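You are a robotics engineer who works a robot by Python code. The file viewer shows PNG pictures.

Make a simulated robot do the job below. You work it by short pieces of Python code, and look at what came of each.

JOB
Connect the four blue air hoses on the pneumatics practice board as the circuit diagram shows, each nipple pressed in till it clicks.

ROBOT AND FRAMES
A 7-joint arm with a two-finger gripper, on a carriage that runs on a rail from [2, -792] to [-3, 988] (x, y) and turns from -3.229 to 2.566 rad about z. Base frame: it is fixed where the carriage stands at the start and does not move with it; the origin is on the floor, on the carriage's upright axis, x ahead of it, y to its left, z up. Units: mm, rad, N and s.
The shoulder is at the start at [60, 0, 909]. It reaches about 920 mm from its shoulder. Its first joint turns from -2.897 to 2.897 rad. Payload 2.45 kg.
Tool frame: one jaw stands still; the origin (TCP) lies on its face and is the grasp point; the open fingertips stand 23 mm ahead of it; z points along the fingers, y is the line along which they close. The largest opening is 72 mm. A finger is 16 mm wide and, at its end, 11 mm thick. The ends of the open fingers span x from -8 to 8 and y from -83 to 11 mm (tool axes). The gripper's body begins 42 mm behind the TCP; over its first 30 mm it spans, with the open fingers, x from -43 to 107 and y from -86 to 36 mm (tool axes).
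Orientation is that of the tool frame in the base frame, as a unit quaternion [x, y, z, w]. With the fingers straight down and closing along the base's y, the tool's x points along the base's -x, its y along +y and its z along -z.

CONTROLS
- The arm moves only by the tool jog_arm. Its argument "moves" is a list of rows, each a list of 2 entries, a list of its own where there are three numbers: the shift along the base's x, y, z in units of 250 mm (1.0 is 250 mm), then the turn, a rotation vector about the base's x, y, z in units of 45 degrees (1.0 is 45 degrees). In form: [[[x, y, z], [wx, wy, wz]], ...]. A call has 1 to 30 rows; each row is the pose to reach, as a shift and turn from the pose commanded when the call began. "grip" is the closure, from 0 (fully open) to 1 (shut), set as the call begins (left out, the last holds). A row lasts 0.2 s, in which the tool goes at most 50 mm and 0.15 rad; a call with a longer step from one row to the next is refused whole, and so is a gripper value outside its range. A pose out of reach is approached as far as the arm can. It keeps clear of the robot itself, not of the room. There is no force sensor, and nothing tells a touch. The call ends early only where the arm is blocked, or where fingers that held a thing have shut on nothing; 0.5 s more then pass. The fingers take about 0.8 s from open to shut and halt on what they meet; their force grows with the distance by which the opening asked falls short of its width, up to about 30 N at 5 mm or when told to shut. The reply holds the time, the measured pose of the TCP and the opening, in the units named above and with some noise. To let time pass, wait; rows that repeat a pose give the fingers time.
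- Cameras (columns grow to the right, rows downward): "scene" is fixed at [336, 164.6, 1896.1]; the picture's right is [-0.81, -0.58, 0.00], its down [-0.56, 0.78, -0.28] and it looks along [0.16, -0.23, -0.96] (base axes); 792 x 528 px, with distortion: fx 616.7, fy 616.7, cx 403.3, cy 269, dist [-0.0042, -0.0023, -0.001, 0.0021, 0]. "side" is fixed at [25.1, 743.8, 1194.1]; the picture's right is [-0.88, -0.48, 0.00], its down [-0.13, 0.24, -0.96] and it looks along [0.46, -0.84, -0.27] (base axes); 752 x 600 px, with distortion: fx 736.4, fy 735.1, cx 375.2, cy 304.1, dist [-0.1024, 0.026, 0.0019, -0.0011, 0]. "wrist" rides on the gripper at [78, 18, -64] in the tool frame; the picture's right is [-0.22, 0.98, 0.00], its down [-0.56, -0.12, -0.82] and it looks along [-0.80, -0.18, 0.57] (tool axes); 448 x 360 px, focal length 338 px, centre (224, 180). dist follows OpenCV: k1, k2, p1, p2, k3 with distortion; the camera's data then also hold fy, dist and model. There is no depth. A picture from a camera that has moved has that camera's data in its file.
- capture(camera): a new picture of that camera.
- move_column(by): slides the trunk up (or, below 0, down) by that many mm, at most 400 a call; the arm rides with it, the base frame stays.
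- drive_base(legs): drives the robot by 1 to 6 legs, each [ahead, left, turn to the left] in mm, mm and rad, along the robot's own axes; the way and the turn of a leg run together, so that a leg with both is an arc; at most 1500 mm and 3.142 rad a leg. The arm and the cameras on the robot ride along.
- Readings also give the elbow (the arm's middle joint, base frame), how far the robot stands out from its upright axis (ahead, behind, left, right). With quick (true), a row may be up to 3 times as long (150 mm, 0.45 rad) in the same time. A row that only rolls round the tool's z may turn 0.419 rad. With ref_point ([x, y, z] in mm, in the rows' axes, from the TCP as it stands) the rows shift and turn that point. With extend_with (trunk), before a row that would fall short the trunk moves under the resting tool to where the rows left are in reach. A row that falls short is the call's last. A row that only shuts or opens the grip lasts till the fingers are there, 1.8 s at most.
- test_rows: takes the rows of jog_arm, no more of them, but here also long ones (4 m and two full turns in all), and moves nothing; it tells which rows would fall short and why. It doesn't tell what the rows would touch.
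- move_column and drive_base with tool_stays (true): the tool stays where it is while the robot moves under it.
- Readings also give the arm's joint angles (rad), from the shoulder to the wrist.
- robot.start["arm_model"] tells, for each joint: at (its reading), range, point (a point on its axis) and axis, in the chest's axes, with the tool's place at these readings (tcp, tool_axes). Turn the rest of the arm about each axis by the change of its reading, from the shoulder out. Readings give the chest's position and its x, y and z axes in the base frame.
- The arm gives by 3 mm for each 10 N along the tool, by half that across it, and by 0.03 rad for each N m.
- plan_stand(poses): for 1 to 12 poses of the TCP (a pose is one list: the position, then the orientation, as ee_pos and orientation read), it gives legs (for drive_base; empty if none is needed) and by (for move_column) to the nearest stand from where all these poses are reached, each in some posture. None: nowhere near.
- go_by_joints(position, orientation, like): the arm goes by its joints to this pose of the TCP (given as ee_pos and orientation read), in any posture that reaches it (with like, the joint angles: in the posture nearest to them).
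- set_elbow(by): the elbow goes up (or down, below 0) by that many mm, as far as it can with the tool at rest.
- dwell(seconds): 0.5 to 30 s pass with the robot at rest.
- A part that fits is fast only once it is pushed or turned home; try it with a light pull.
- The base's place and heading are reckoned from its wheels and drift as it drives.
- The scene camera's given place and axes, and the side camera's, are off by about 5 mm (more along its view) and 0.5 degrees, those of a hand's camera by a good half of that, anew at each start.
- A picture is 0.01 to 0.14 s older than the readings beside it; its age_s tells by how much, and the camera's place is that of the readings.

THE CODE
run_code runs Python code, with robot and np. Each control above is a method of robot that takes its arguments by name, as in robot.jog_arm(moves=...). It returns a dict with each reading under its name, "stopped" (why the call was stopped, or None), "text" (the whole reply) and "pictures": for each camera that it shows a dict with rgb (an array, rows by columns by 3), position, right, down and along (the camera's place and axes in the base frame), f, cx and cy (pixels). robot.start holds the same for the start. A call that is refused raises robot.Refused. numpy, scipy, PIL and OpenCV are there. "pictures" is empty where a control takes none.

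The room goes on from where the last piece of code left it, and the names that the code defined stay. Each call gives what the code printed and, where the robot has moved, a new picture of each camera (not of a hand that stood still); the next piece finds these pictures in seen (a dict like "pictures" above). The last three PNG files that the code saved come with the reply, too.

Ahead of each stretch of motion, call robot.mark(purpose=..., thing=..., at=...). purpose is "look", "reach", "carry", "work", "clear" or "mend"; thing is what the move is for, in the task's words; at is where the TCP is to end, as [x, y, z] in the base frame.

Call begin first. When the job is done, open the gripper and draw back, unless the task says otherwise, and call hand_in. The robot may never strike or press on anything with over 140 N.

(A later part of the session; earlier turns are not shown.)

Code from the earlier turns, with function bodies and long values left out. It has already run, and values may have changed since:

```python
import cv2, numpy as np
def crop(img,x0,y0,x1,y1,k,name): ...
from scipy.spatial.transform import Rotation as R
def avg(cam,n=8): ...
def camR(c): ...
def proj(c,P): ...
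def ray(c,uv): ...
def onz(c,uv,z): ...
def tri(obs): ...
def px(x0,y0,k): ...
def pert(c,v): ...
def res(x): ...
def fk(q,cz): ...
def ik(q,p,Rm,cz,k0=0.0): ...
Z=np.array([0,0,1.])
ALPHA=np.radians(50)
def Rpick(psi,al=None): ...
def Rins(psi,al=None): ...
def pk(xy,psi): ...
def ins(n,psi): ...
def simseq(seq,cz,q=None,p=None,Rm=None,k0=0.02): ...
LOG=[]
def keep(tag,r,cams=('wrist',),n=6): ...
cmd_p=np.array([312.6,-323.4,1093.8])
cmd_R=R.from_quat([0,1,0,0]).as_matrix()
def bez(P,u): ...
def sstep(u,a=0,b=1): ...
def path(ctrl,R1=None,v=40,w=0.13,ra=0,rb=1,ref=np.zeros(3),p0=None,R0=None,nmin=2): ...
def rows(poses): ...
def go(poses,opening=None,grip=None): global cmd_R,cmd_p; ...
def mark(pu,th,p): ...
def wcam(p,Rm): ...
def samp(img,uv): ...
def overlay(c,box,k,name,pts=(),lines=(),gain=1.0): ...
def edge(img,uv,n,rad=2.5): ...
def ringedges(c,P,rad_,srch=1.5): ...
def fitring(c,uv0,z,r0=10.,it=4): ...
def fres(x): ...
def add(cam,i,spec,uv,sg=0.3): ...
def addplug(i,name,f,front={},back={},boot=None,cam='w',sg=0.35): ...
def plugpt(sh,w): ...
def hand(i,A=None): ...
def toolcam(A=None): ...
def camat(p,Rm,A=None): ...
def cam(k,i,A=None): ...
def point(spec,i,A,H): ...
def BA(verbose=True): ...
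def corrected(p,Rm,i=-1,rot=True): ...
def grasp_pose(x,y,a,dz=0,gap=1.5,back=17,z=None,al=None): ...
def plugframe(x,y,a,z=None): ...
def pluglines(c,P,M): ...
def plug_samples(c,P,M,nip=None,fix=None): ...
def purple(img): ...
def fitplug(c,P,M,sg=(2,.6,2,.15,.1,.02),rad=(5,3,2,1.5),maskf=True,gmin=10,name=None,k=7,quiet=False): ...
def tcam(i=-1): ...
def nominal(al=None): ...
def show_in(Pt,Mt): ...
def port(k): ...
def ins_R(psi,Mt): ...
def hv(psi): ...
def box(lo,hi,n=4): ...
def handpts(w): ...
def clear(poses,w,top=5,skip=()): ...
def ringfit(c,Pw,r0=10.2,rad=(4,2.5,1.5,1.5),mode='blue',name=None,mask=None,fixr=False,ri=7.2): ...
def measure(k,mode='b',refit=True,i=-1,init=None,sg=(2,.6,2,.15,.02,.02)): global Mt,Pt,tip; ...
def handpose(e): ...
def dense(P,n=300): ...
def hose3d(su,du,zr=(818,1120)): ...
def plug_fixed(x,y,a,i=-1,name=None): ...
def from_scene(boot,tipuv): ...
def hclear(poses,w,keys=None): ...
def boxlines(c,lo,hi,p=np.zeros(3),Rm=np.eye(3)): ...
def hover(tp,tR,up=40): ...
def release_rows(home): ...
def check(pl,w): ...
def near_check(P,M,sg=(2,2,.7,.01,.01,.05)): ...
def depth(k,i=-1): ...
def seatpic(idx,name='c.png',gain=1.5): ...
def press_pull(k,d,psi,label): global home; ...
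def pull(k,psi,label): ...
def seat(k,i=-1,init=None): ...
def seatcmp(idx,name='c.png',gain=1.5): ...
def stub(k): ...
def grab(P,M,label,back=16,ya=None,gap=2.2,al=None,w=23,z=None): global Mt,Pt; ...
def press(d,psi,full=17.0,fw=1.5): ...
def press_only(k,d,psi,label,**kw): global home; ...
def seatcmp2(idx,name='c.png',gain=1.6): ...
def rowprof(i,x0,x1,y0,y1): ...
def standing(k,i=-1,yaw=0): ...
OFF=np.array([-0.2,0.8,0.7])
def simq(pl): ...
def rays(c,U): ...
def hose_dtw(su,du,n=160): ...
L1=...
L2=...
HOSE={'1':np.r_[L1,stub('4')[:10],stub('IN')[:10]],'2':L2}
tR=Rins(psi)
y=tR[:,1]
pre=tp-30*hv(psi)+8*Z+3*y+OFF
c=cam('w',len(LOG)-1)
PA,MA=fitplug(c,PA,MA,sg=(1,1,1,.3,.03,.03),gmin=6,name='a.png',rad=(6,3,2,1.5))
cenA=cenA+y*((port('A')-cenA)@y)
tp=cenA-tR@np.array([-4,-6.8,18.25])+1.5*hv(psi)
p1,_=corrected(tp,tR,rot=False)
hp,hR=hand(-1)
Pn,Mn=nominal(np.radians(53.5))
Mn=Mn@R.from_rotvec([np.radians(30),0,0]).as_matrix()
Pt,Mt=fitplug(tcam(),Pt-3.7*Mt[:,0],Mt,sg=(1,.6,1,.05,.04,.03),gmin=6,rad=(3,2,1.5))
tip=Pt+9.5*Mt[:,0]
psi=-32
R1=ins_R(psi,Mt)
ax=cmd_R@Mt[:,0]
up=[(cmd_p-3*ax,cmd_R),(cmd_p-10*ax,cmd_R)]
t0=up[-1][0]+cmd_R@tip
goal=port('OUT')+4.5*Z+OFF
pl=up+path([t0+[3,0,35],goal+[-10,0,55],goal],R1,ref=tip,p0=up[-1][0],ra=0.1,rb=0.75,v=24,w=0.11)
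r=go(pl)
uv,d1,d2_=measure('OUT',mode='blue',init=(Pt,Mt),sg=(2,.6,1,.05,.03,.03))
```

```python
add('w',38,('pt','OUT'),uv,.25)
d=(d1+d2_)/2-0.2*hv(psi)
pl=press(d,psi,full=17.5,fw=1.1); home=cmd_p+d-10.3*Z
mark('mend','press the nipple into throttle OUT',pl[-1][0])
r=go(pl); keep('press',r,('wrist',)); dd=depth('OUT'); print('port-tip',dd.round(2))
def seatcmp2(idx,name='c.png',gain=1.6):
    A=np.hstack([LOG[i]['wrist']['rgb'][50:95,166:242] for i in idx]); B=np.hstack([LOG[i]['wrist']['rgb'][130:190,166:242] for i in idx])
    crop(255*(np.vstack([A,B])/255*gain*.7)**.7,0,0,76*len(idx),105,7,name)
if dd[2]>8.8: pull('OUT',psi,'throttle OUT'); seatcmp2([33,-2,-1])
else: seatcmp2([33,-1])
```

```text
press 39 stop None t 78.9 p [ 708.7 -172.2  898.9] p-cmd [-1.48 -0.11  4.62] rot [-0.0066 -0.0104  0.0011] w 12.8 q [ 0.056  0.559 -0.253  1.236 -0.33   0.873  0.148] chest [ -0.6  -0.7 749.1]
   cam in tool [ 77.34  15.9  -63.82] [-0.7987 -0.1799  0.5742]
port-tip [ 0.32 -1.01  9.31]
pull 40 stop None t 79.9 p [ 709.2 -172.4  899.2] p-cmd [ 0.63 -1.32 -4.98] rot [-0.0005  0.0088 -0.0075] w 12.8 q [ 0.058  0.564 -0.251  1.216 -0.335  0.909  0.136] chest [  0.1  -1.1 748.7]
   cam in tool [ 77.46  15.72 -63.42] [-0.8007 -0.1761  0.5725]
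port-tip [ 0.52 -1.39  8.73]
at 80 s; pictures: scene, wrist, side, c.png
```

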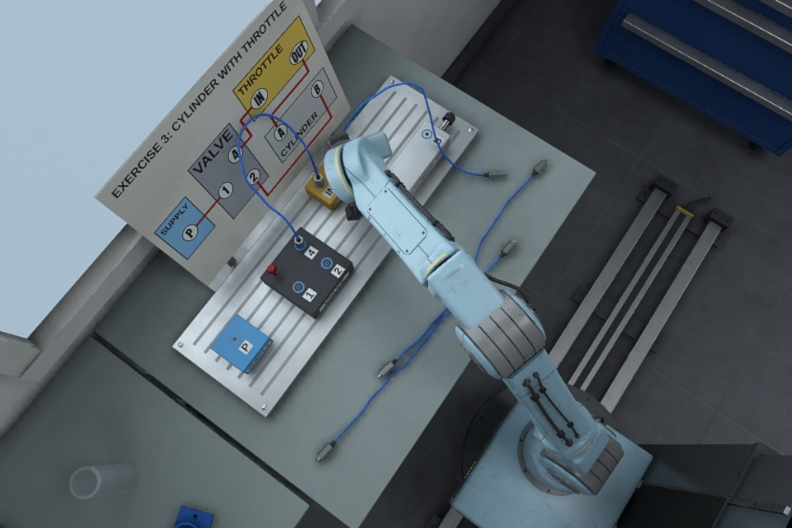

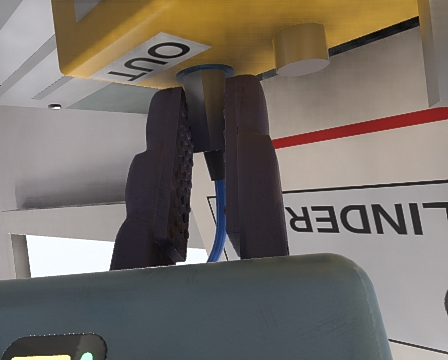

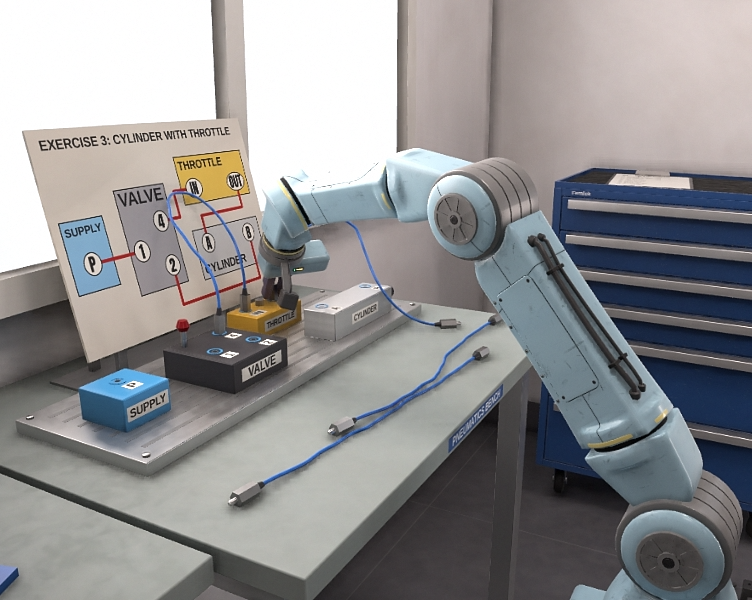

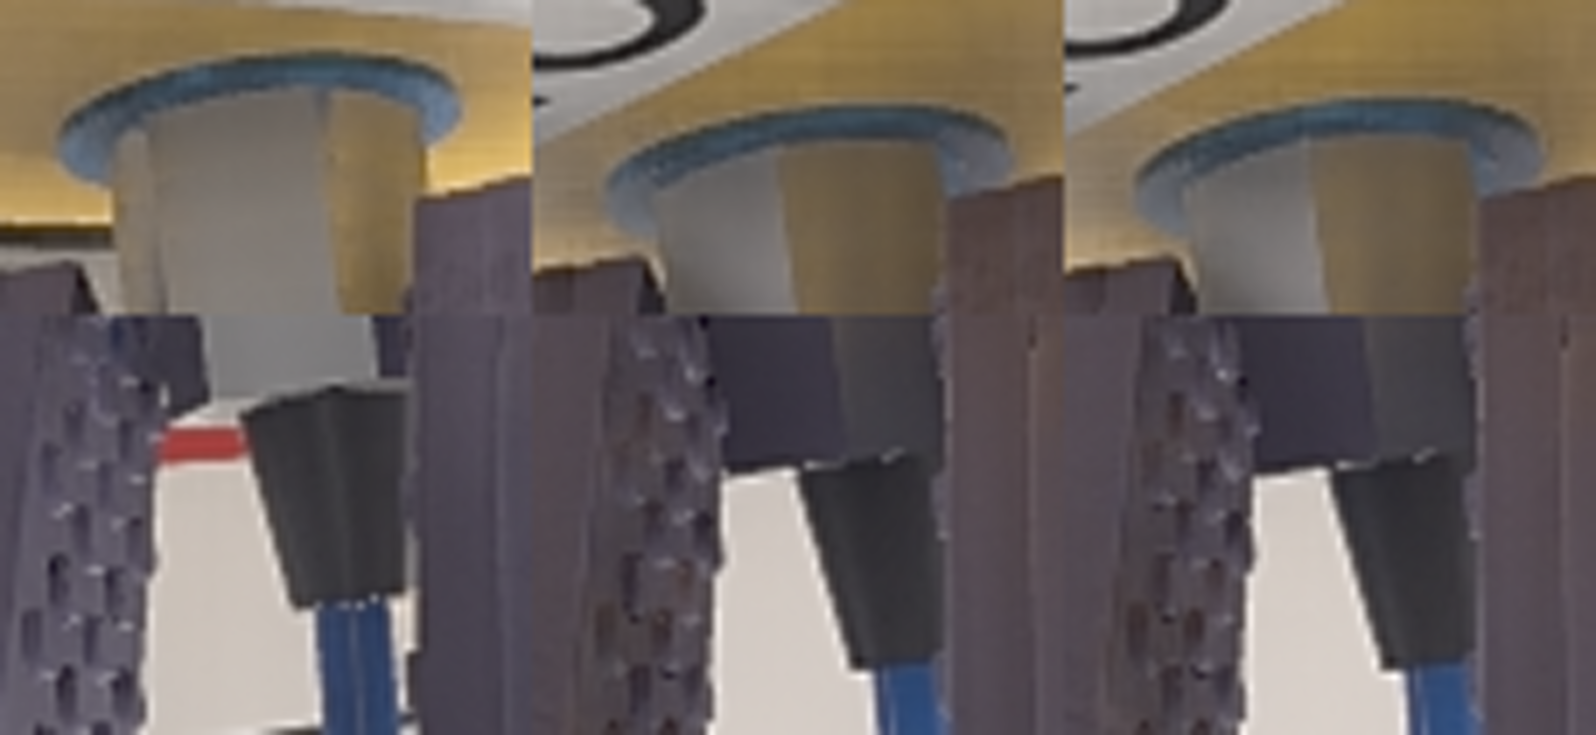

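```python
HOSE.pop('2'); rl=release_rows(home); p0=rl[-1][0]
pl=path([p0-50*cmd_R[:,2],np.array([600,-160,985.])],Rins(-25,np.radians(60)),p0=p0,ra=.3,v=36)
assert check(rl+pl,24)>3
mark('clear','let go of the nipple in throttle OUT',pl[-1][0])
r=go(rl+pl,opening=24); e=keep('out',r,('wrist','side','scene'))
crop(LOG[-1]['scene']['rgb'],325,65,545,215,7,'a.png')
crop(LOG[-1]['side']['rgb'],250,190,480,345,7,'b.png')
```

```text
9 every row is in reach
clearance [(('fix', 'knob'), (4.4, 2)), (('fix', 'throttle'), (7.5, 1)), (('mov', 'throttle'), (7.7, 0)), (('mov', 'knob'), (34.0, 3)), (('fix', 'card'), (34.4, 1))]
hose 1 [(24, 'body'), (23, 'body'), (22, 'body'), (25, 'body'), (32, 'fix'), (44, 'fix'), (67, 'fix'), (97, 'fix'), (111, 'fix')]
out 41 stop None t 82.2 p [ 601.9 -161.6  986.3] p-cmd [ 1.9 -1.6  1.3] rot [-0.0025 -0.0006 -0.0069] w 23.3 q [ 0.11   0.286 -0.206  1.361 -0.335  1.15  -0.159] chest [ -0.1  -0.8 749. ]
   cam in tool [ 78.39  17.02 -62.8 ] [-0.799  -0.1766  0.5748]
at 82 s; pictures: scene, wrist, side, a.png, b.png
```

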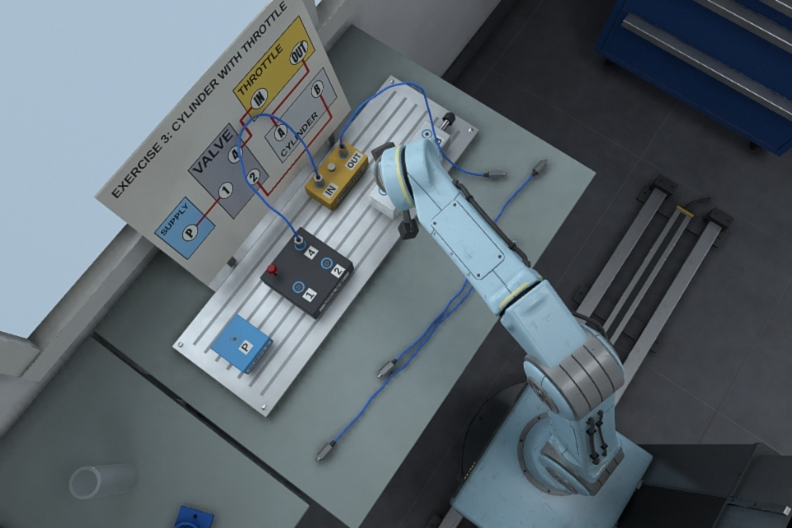

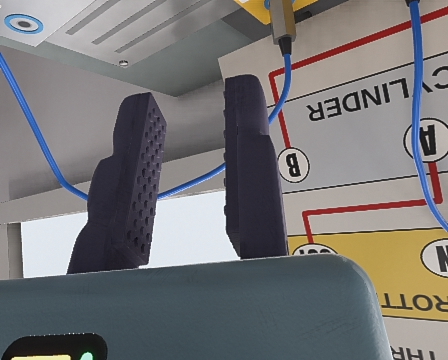

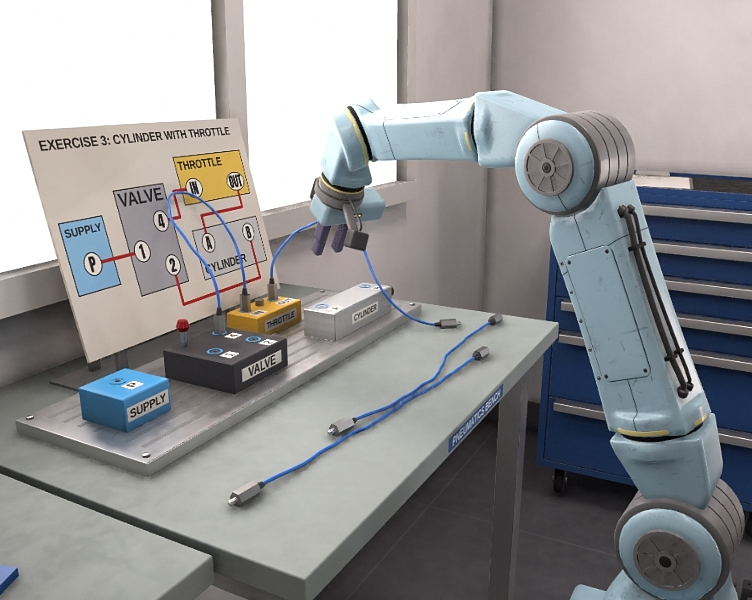

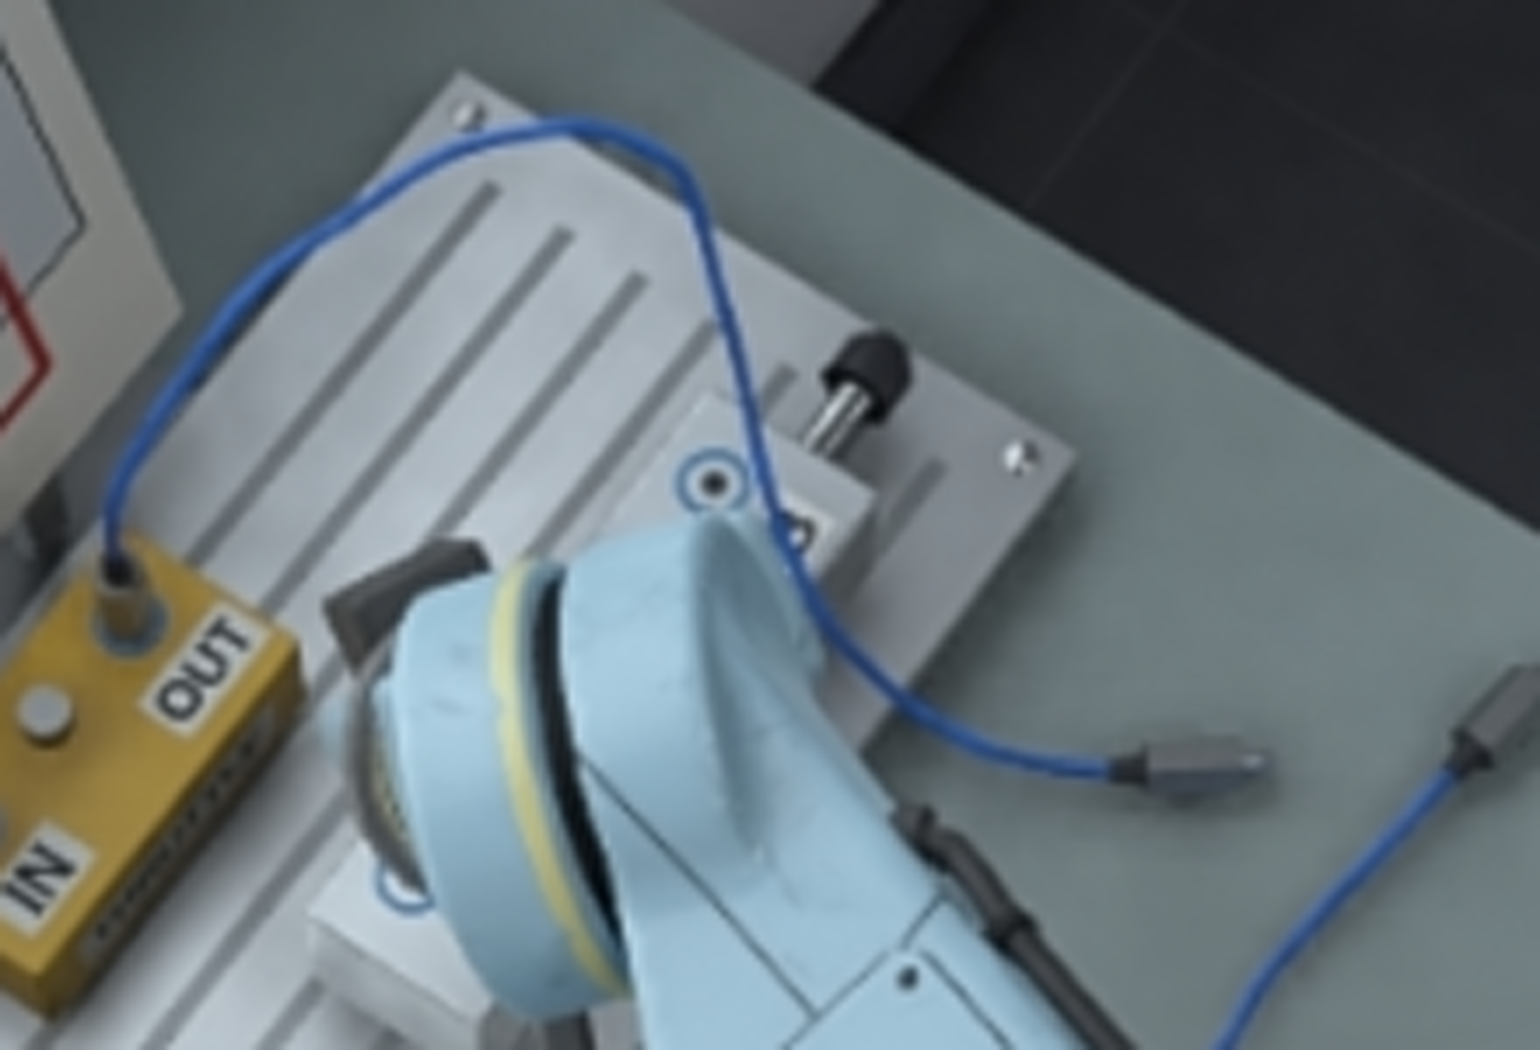

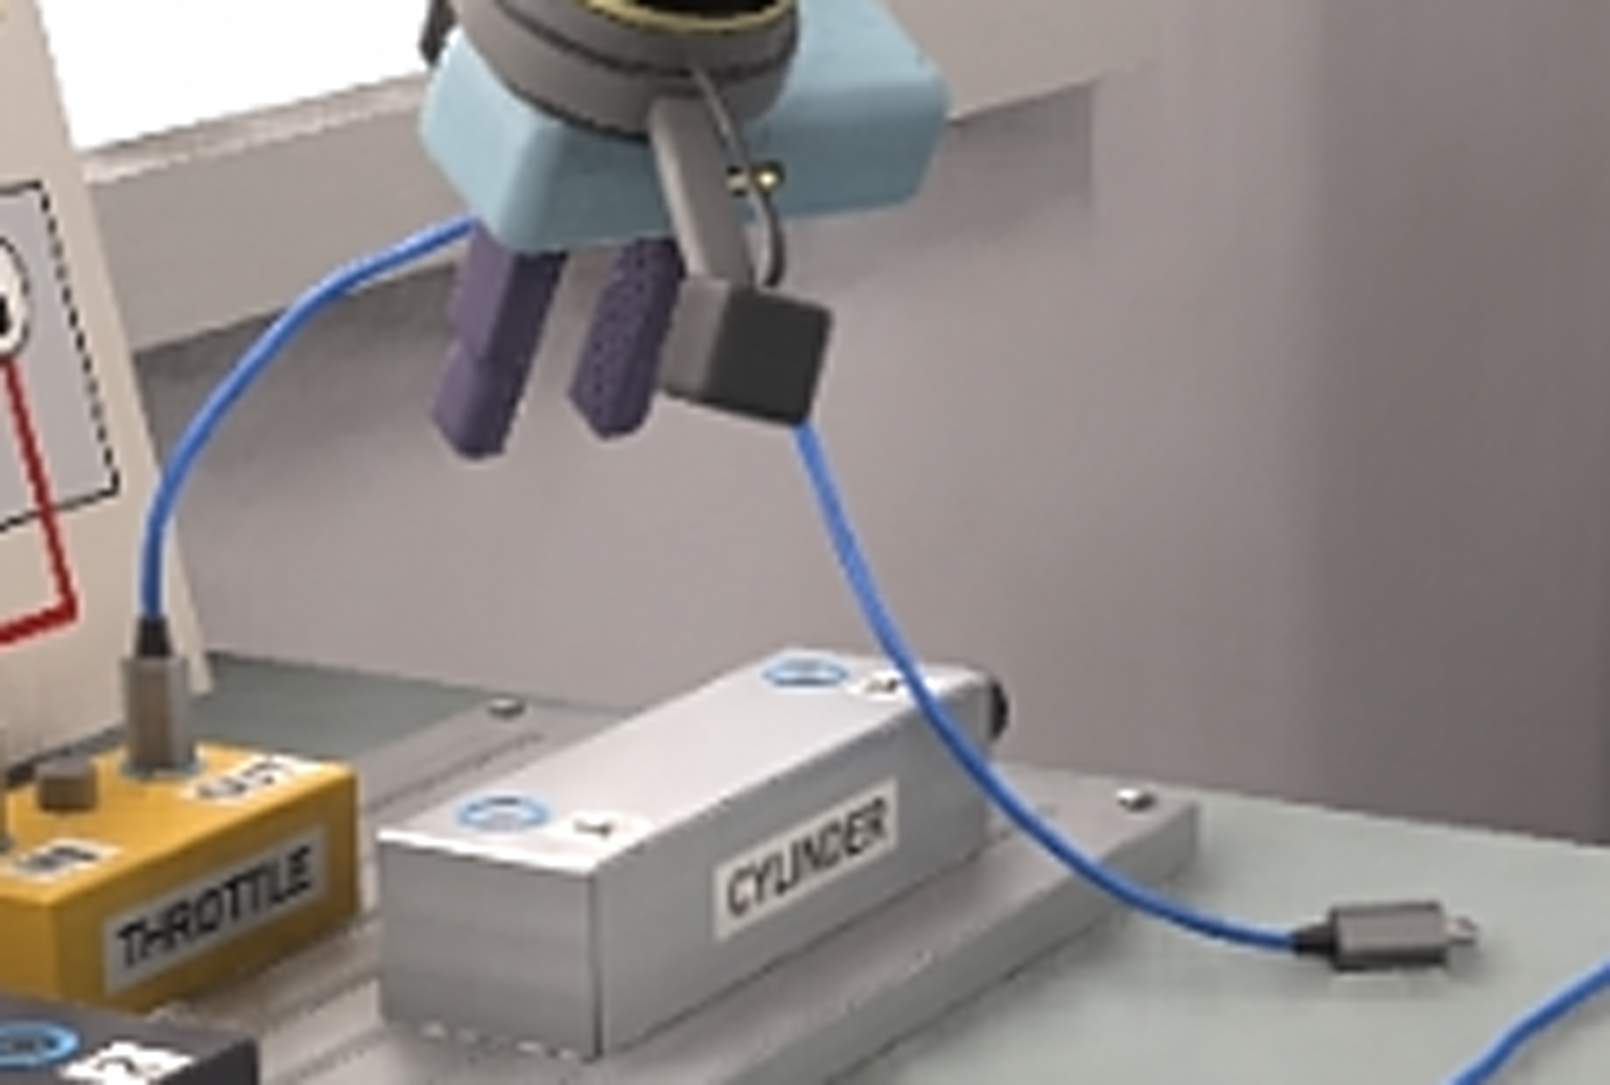

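```python
f=px(325,65,7); g=px(250,190,7)
L2=hose_dtw([f(*a) for a in [(114,555),(120,485),(180,385),(260,282),(350,215),(450,152),(570,125),(670,160),(712,250),(745,390),(778,530),(830,630),(900,700),(1000,755),(1112,770)]],[g(*a) for a in [(151,620),(160,510),(225,400),(320,295),(460,227),(600,195),(700,215),(755,300),(803,430),(870,610),(950,735),(1050,842),(1170,915),(1292,940)]])
pg=from_scene(f(1112,770),f(1275,765)); pg=plug_fixed(*pg); print(pg,np.degrees(pg[2]))
HOSE['2']=L2
def Gof(al): return np.array([-8+3.05/np.sin(al),-8,23-3.05/np.cos(al)])
for al in [50,45,42,38,34]:
    for dy in [0,8]:
        G=Gof(np.radians(al)); cen=pg[:2]-17*np.array([np.cos(pg[2]),np.sin(pg[2])]); ya=pg[2]+np.radians(dy)
        tp,tR=grasp_pose(*(cen+17*np.array([np.cos(ya),np.sin(ya)])),ya,gap=2.2,al=np.radians(al)); print(al,dy,end=' '); hclear([(tp,tR)],24,['2']); clear([(tp,tR)],24,2,skip=('table',))
        print('   ',simq(path([tp],tR))[-1].round(2))
```

```text
len 434.0 [[719, -188, 909], [717, -201, 942], [710, -228, 965], [699, -258, 981], [684, -290, 988], [658, -315, 989], [637, -326, 963], [620, -319, 933], [599, -304, 907], [575, -291, 884], [550, -291, 859], [522, -299, 838], [492, -317, 827]]
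len 44.1 yaw -143.0
fit [-1.212  0.248  0.     0.    -0.     0.009] sd [0.235 0.162 0.01  0.001 0.001 0.016] n 61 med 0.1 {'B180': 0.03, 'N': 0.14, 'L180': -0.06, 'F60': 0.04, 'B120': 0.0, 'F120': -0.37, 'L120': -0.02, 'B60': 0.04, 'B0': -0.0, 'B300': -0.46, 'T': -0.35, 'B240': 0.09}
[ 461.97567552 -340.24255326   -2.48757337] -142.52745540027402
50 0 hose 2 [(0, 'motor')]
clearance [(('body', 'cyl'), (-0.9, 0)), (('motor', 'board'), (3.8, 0))]
    [ 0.24  0.63 -0.29  1.38 -1.22  1.9  -1.63]
50 8 hose 2 [(1, 'motor')]
clearance [(('body', 'cyl'), (-5.4, 0)), (('motor', 'board'), (7.3, 0))]
    [ 0.22  0.58 -0.28  1.47 -1.22  1.75 -1.61]
45 0 hose 2 [(0, 'motor')]
clearance [(('body', 'cyl'), (2.3, 0)), (('motor', 'cyl'), (9.8, 0))]
    [ 0.27  0.6  -0.26  1.39 -1.15  1.86 -1.63]
45 8 hose 2 [(2, 'motor')]
clearance [(('body', 'cyl'), (-0.3, 0)), (('motor', 'board'), (12.4, 0))]
    [ 0.26  0.56 -0.25  1.47 -1.15  1.72 -1.62]
42 0 hose 2 [(0, 'motor')]
clearance [(('body', 'cyl'), (6.9, 0)), (('motor', 'cyl'), (11.6, 0))]
    [ 0.29  0.59 -0.25  1.39 -1.11  1.83 -1.62]
42 8 hose 2 [(3, 'motor')]
clearance [(('body', 'cyl'), (1.6, 0)), (('motor', 'board'), (16.0, 0))]
    [ 0.28  0.54 -0.23  1.47 -1.1   1.69 -1.63]
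38 0 hose 2 [(2, 'motor')]
clearance [(('body', 'cyl'), (12.7, 0)), (('motor', 'cyl'), (14.8, 0))]
    [ 0.32  0.57 -0.23  1.39 -1.04  1.79 -1.62]
38 8 hose 2 [(5, 'motor')]
clearance [(('body', 'cyl'), (6.8, 0)), (('motor', 'board'), (20.9, 0))]
    [ 0.31  0.53 -0.21  1.46 -1.04  1.66 -1.64]
34 0 hose 2 [(7, 'motor')]
clearance [(('body', 'cyl'), (18.2, 0)), (('motor', 'cyl'), (20.2, 0))]
    [ 0.34  0.55 -0.21  1.4  -0.98  1.75 -1.62]
34 8 hose 2 [(8, 'motor')]
clearance [(('body', 'cyl'), (11.4, 0)), (('motor', 'board'), (25.8, 0))]
    [ 0.34  0.51 -0.19  1.46 -0.98  1.64 -1.65]
at 82 s; pictures: none, as the robot has not moved
```

```python
AL=np.radians(35); G=Gof(AL)
def nominal(al=None):
    al=ALPHA if al is None else al
    M0=Rpick(0,al).T; return Gof(al)+[0,0.6,0]+17*M0[:,0],M0
tp,tR=grasp_pose(*pg,gap=2.2,al=AL); av=np.array([np.cos(pg[2]),np.sin(pg[2]),0])
pre=hover(tp,tR)+8*av+OFF
pl=path([cmd_p+[-70,-30,10],pre+[-5,30,80],pre],tR,ra=0,rb=.9,v=40)
assert check(pl+[(tp,tR)],24)>0
mark('mend','fallen nipple of the second blue air hose',pre)
r=go(pl); e=keep('pre6',r,('wrist','side','scene'))
P,M=fitplug(cam('w',len(LOG)-1),*plugframe(*pg),sg=(3,3,.5,.03,.02,.1),name='a.png'); print(P,M[:,0],np.degrees(np.arctan2(M[1,0],M[0,0])))
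```

```text
15 every row is in reach
clearance [(('fix', 'table'), (1.1, 14)), (('mov', 'table'), (1.1, 14)), (('body', 'cyl'), (16.8, 14)), (('motor', 'cyl'), (18.8, 14)), (('motor', 'board'), (23.1, 14))]
hose 1 [(124, 'fix'), (144, 'fix'), (163, 'fix'), (180, 'fix'), (188, 'motor'), (194, 'motor'), (200, 'motor'), (206, 'motor'), (212, 'motor'), (206, 'wrist'), (195, 'wrist'), (182, 'wrist'), (173, 'wrist'), (171, 'wrist'), (156, 'wrist')]
hose 2 [(115, 'fix'), (109, 'mov'), (103, 'mov'), (98, 'mov'), (94, 'mov'), (91, 'mov'), (88, 'mov'), (86, 'mov'), (85, 'mov'), (83, 'mov'), (79, 'body'), (68, 'body'), (49, 'motor'), (38, 'motor'), (6, 'motor')]
pre6 42 stop None t 85.4 p [ 466.5 -310.9  882.6] p-cmd [-1.92 -2.   -2.54] rot [ 0.0013  0.005  -0.0019] w 23.3 q [ 0.333  0.504 -0.215  1.363 -1.056  1.871 -1.709] chest [ -0.1  -0.8 749. ]
   cam in tool [ 78.73  17.68 -64.68] [-0.7998 -0.1781  0.5733]
fit [0.531 0.63  0.196 0.004 0.001 0.021] sd [0.057 0.096 0.319 0.007 0.011 0.004] n 93 med 0.11 {'F0': -0.04, 'N': 0.9, 'L180': -0.12, 'F60': 0.04, 'L0': 0.07, 'B120': -0.03, 'F120': -0.33, 'L60': -0.02, 'B60': 0.09, 'B0': -0.26, 'L120': 0.05, 'T': 0.17}
[ 462.1607198  -341.35053685  827.28198379] [-0.78050197 -0.62515202 -0.00127297] -141.30661651038338
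at 85 s; pictures: scene, wrist, side, a.png
```

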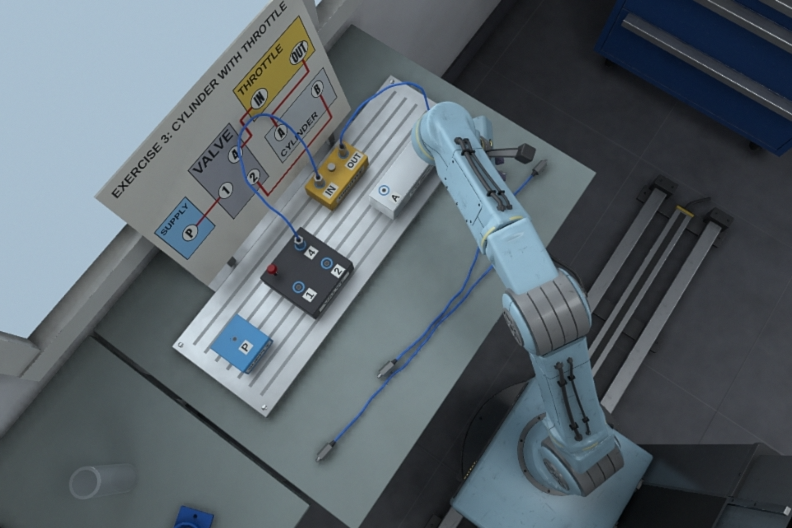

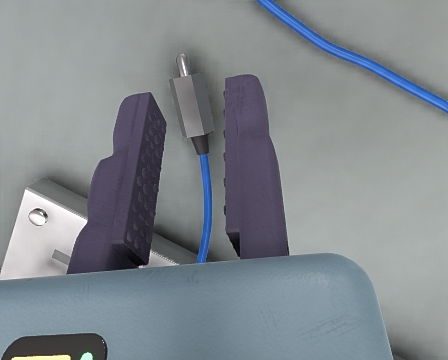

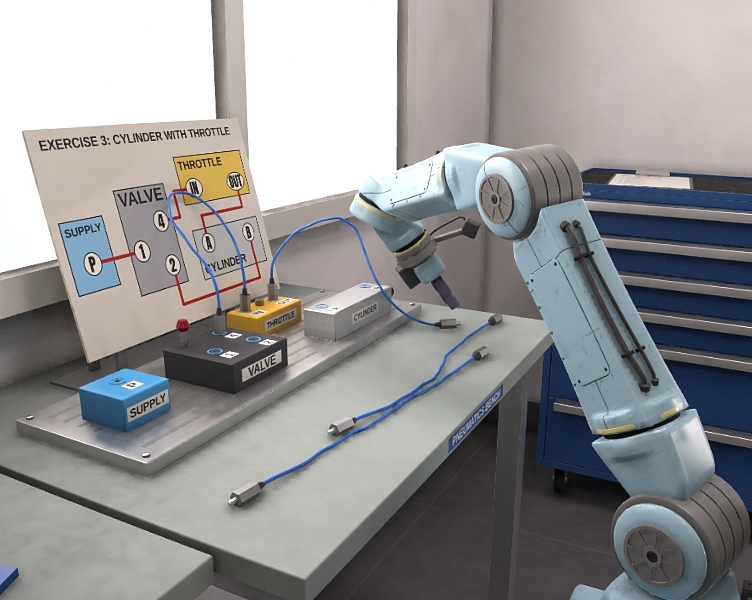

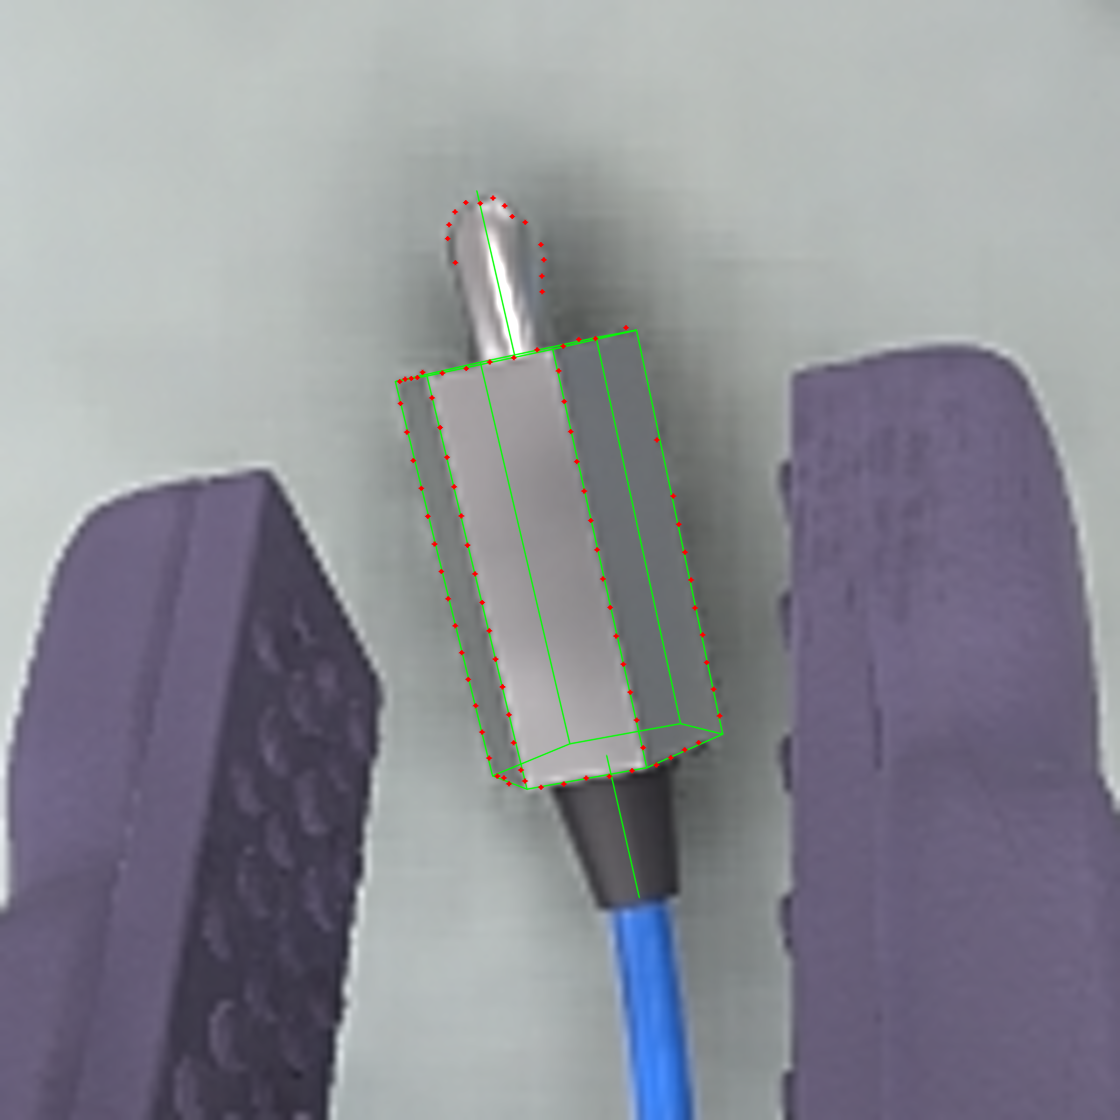

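```python
def grab(P,M,label,back=16.5,ya=None,gap=2.2,al=None,w=23,purpose='reach'):
    global Pt,Mt
    a=np.arctan2(M[1,0],M[0,0]); ya=a if ya is None else ya; cen=P-back*M[:,0]
    tp,tR=grasp_pose(cen[0]+back*np.cos(ya),cen[1]+back*np.sin(ya),ya,gap=gap,dz=0.2,back=back,al=al); assert clear([(tp,tR)],w,skip=('table',))>3
    p1,R1=corrected(tp,tR,rot=False); p1[2]=tp[2]+min(p1[2]-tp[2],1.8)
    mark(purpose,label,p1)
    r=go(path([p1+[0,0,20]+0.5*tR[:,1],p1],R1,v=18)); keep('g',r,('wrist',))
    d=near_check(P,M)+(17-back)*M[:,0]
    assert np.linalg.norm(d)<4.5
    d[2]=np.clip(d[2]-.4,-1.8,1)
    r=go([(cmd_p+d*.7,cmd_R),(cmd_p+d,cmd_R)],grip=1.0); keep('c',r,('wrist',))
    Pt,Mt=fitplug(tcam(),*nominal(al),sg=(2,.6,1,.15,.015,.03),name='a.png',rad=(6,3,2,1.5)); show_in(Pt,Mt)
grab(P,M,'fallen nipple of the second blue air hose',al=AL,purpose='mend')
```

```text
clearance [(('body', 'cyl'), (16.7, 0)), (('motor', 'cyl'), (20.1, 0)), (('motor', 'board'), (23.6, 0)), (('body', 'board'), (30.9, 0)), (('body', 'rod'), (31.4, 0))]
g 43 stop None t 86.4 p [ 478.2 -316.6  846.1] p-cmd [ 0.55 -0.97 -0.34] rot [-0.0005  0.007   0.0014] w 23.3 q [ 0.347  0.555 -0.194  1.389 -1.016  1.766 -1.635] chest [  0.   -0.8 749. ]
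   cam in tool [ 78.67  15.76 -63.8 ] [-0.7998 -0.1805  0.5725]
centre [-2.92 -8.51 21.23] tip [18.75 -8.44 36.91] alpha 35.89 side 0.15
shift to ideal [-0.85 -0.44 -1.73]
c 44 stop None t 87.2 p [ 476.2 -319.1  845.2] p-cmd [-0.21 -2.72  0.56] rot [-0.0029  0.0062  0.0002] w 14.5 q [ 0.349  0.55  -0.194  1.4   -1.014  1.756 -1.627] chest [ -0.2  -0.8 749. ]
   cam in tool [ 77.06  17.29 -64.95] [-0.8005 -0.1785  0.572 ]
fit [-0.015  0.125 -0.715  0.007  0.009 -0.005] sd [0.073 0.098 0.281 0.009 0.012 0.004] n 69 med 0.19 {'F0': 0.02, 'N': 0.24, 'L180': -0.41, 'F60': 0.04, 'L0': 0.0, 'F120': -0.12, 'L60': 0.15, 'B60': -0.14, 'B0': -0.28, 'L120': -0.17, 'T': 0.53}
centre [-3.1  -7.53 19.85] tip [18.66 -7.39 35.4 ] alpha 35.53 side 0.29
at 87 s; pictures: scene, wrist, side, a.png
```

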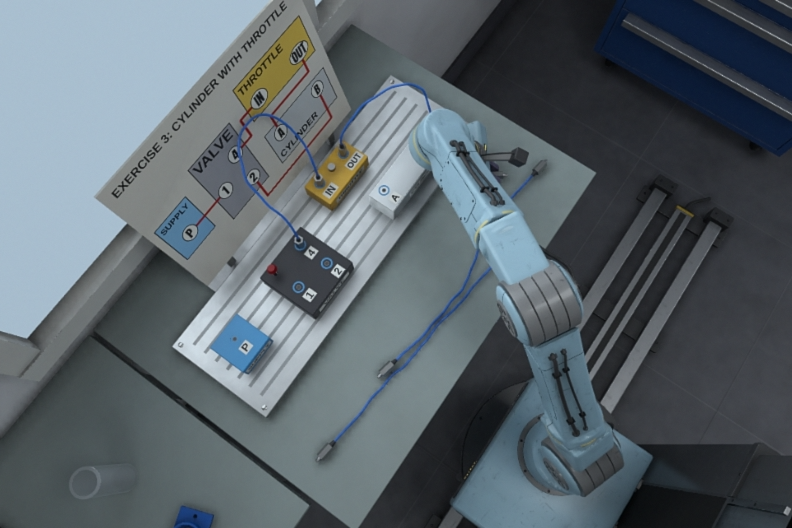

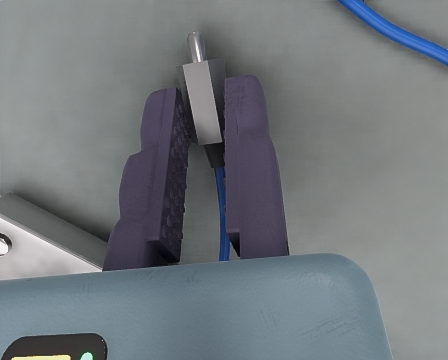

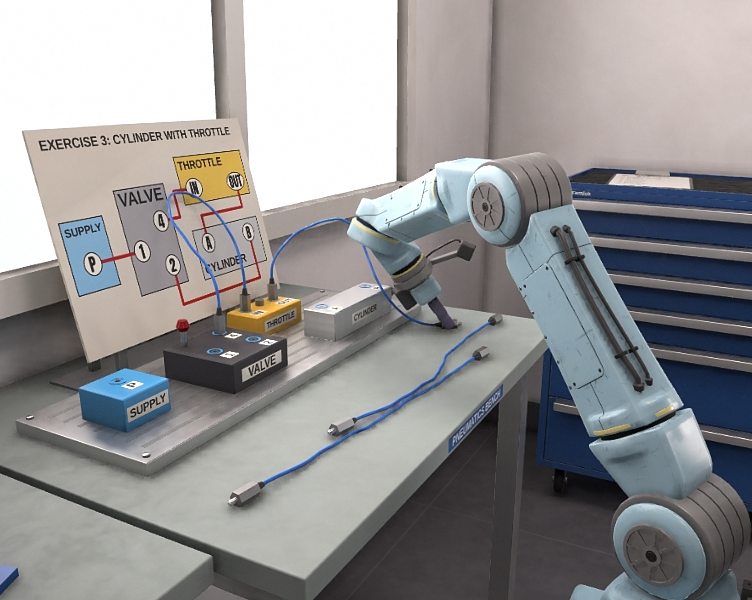

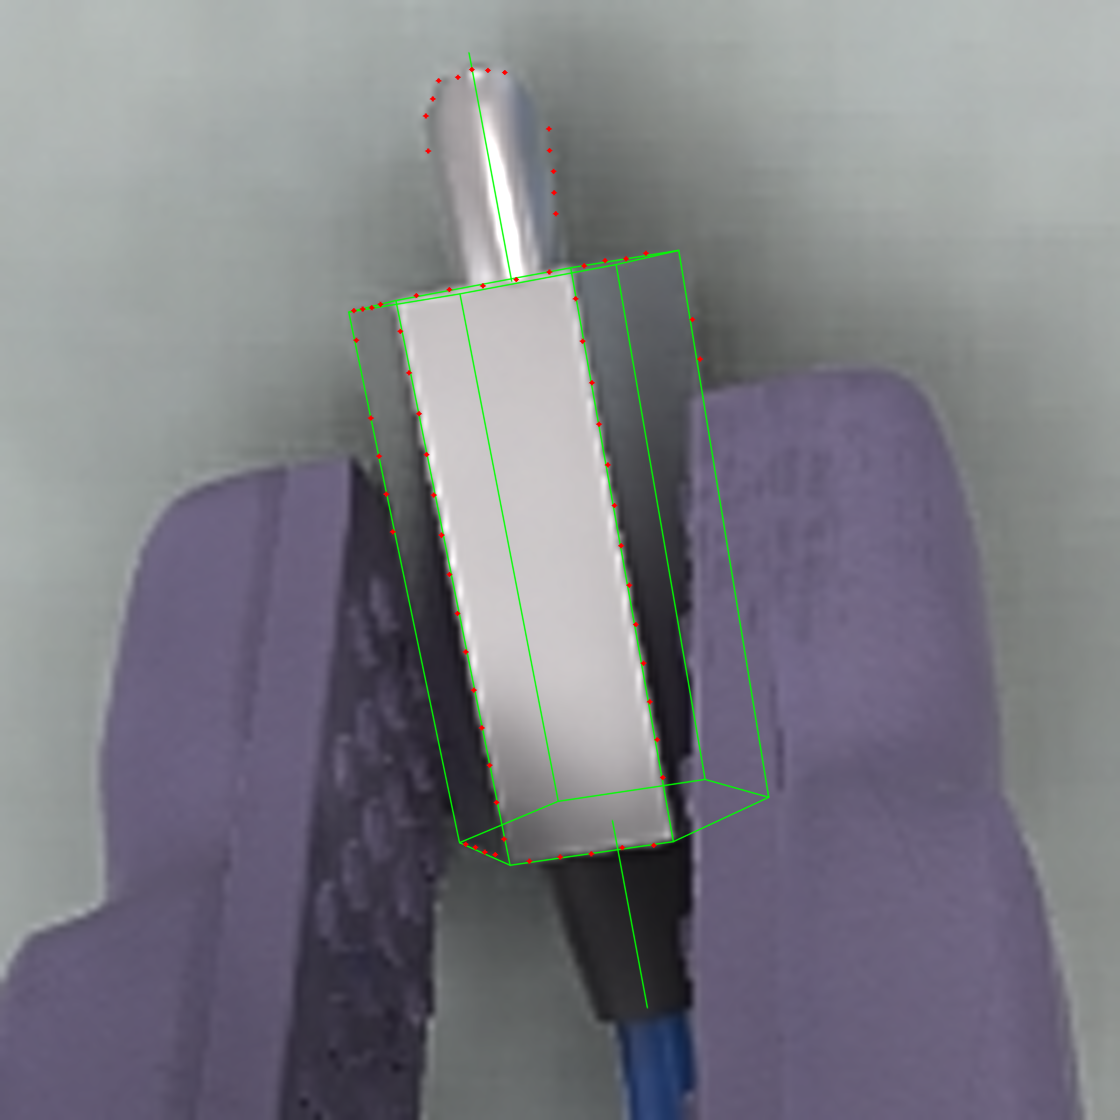

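```python
HOSE={'1':HOSE['1'],'OUT':stub('OUT')}
tip=Pt+9.5*Mt[:,0]; psi=0; R1=ins_R(psi,Mt); t0=cmd_p+cmd_R@tip
OFF=np.array([-0.3,1.2,1.0]); goal=port('A')+6*Z+OFF
pl=path([t0+[-15,5,130],np.array([490,-230,985.]),goal+[-5,-10,75],goal],R1,ref=tip,ra=0.04,rb=0.62,v=28,w=0.11)
assert check(pl,15)>8; clear([(port('A')-0.5*Z-R1@Pt,R1)],24); print(simq(pl)[:,5].round(2))
mark('mend','second blue air hose, nipple to cylinder port A',pl[-1][0])
r=go(pl); e=keep('b6',r,('wrist','side','scene'))
uv,d1,d2_=measure('A',mode='blue',init=(Pt,Mt),sg=(2,.6,1,.15,.02,.03))
```

```text
22 every row is in reach
clearance [(('fix', 'table'), (13.6, 0)), (('mov', 'table'), (13.6, 0)), (('fix', 'cyl'), (23.2, 21)), (('mov', 'cyl'), (23.3, 21)), (('body', 'cyl'), (23.3, 0))]
hose 1 [(160, 'wrist'), (175, 'wrist'), (199, 'wrist'), (221, 'wrist'), (242, 'wrist'), (252, 'motor'), (255, 'motor'), (257, 'motor'), (260, 'motor'), (263, 'motor'), (258, 'fix'), (251, 'fix'), (243, 'fix'), (235, 'fix'), (225, 'fix'), (213, 'fix'), (196, 'fix'), (169, 'fix'), (144, 'fix'), (120, 'fix'), (106, 'fix'), (102, 'fix')]
hose OUT [(107, 'wrist'), (121, 'wrist'), (143, 'wrist'), (166, 'wrist'), (187, 'wrist'), (205, 'motor'), (210, 'motor'), (212, 'motor'), (214, 'motor'), (217, 'motor'), (219, 'motor'), (217, 'fix'), (209, 'fix'), (201, 'fix'), (192, 'fix'), (181, 'fix'), (167, 'fix'), (146, 'fix'), (126, 'fix'), (108, 'mov'), (99, 'mov'), (97, 'mov')]
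clearance [(('fix', 'cyl'), (6.2, 0)), (('mov', 'cyl'), (6.3, 0)), (('cam', 'table'), (35.1, 0)), (('body', 'cyl'), (42.3, 0)), (('fix', 'board'), (50.0, 0))]
[1.78 1.82 1.84 1.83 1.8  1.76 1.71 1.64 1.57 1.49 1.39 1.29 1.19 1.08 0.96 0.84 0.71 0.64 0.57 0.5  0.43 0.4 ]
b6 45 stop None t 92.0 p [ 592.  -160.1  922.2] p-cmd [-1.68 -1.3  -0.2 ] rot [0.0015 0.001  0.0033] w 14.5 q [ 0.461  0.18   0.079  1.868  0.932  0.403 -1.354] chest [ -0.1  -0.8 749. ]
   cam in tool [ 79.21  17.37 -63.08] [-0.7988 -0.1797  0.5741]
fit [-0.051  0.013 -0.027  0.004 -0.002  0.01 ] sd [0.046 0.102 0.289 0.011 0.01  0.003] n 80 med 0.16 {'F0': 0.03, 'N': -0.27, 'L180': -0.41, 'F60': 0.08, 'L0': -0.42, 'B120': 0.42, 'F120': -0.06, 'L60': 0.06, 'B60': -0.12, 'B0': 0.67, 'L120': -0.05, 'T': -0.04}
centre [-3.16 -7.54 19.85] tip [18.63 -7.67 35.36] alpha 35.44 side -0.27
tip [ 609.86 -167.81  885.94] axis [-0.004 -0.009 -1.   ] port-tip by pose [ 2.08  0.23 -6.01]
ring [ -0.06   1.78 -18.64  -8.29] dist 121.1 n 7 rms 0.36 uv [191.88  18.86]
port-tip by ring [-15.8    3.58  -1.53]
ring [ 0.65  0.03  0.   -0.79] dist 121.1 n 7 rms 0.75 uv [192.76  11.36]
port-tip by ray [ 2.2   0.86 -5.98]
at 93 s; pictures: scene, wrist, side, a.png, b.png
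```

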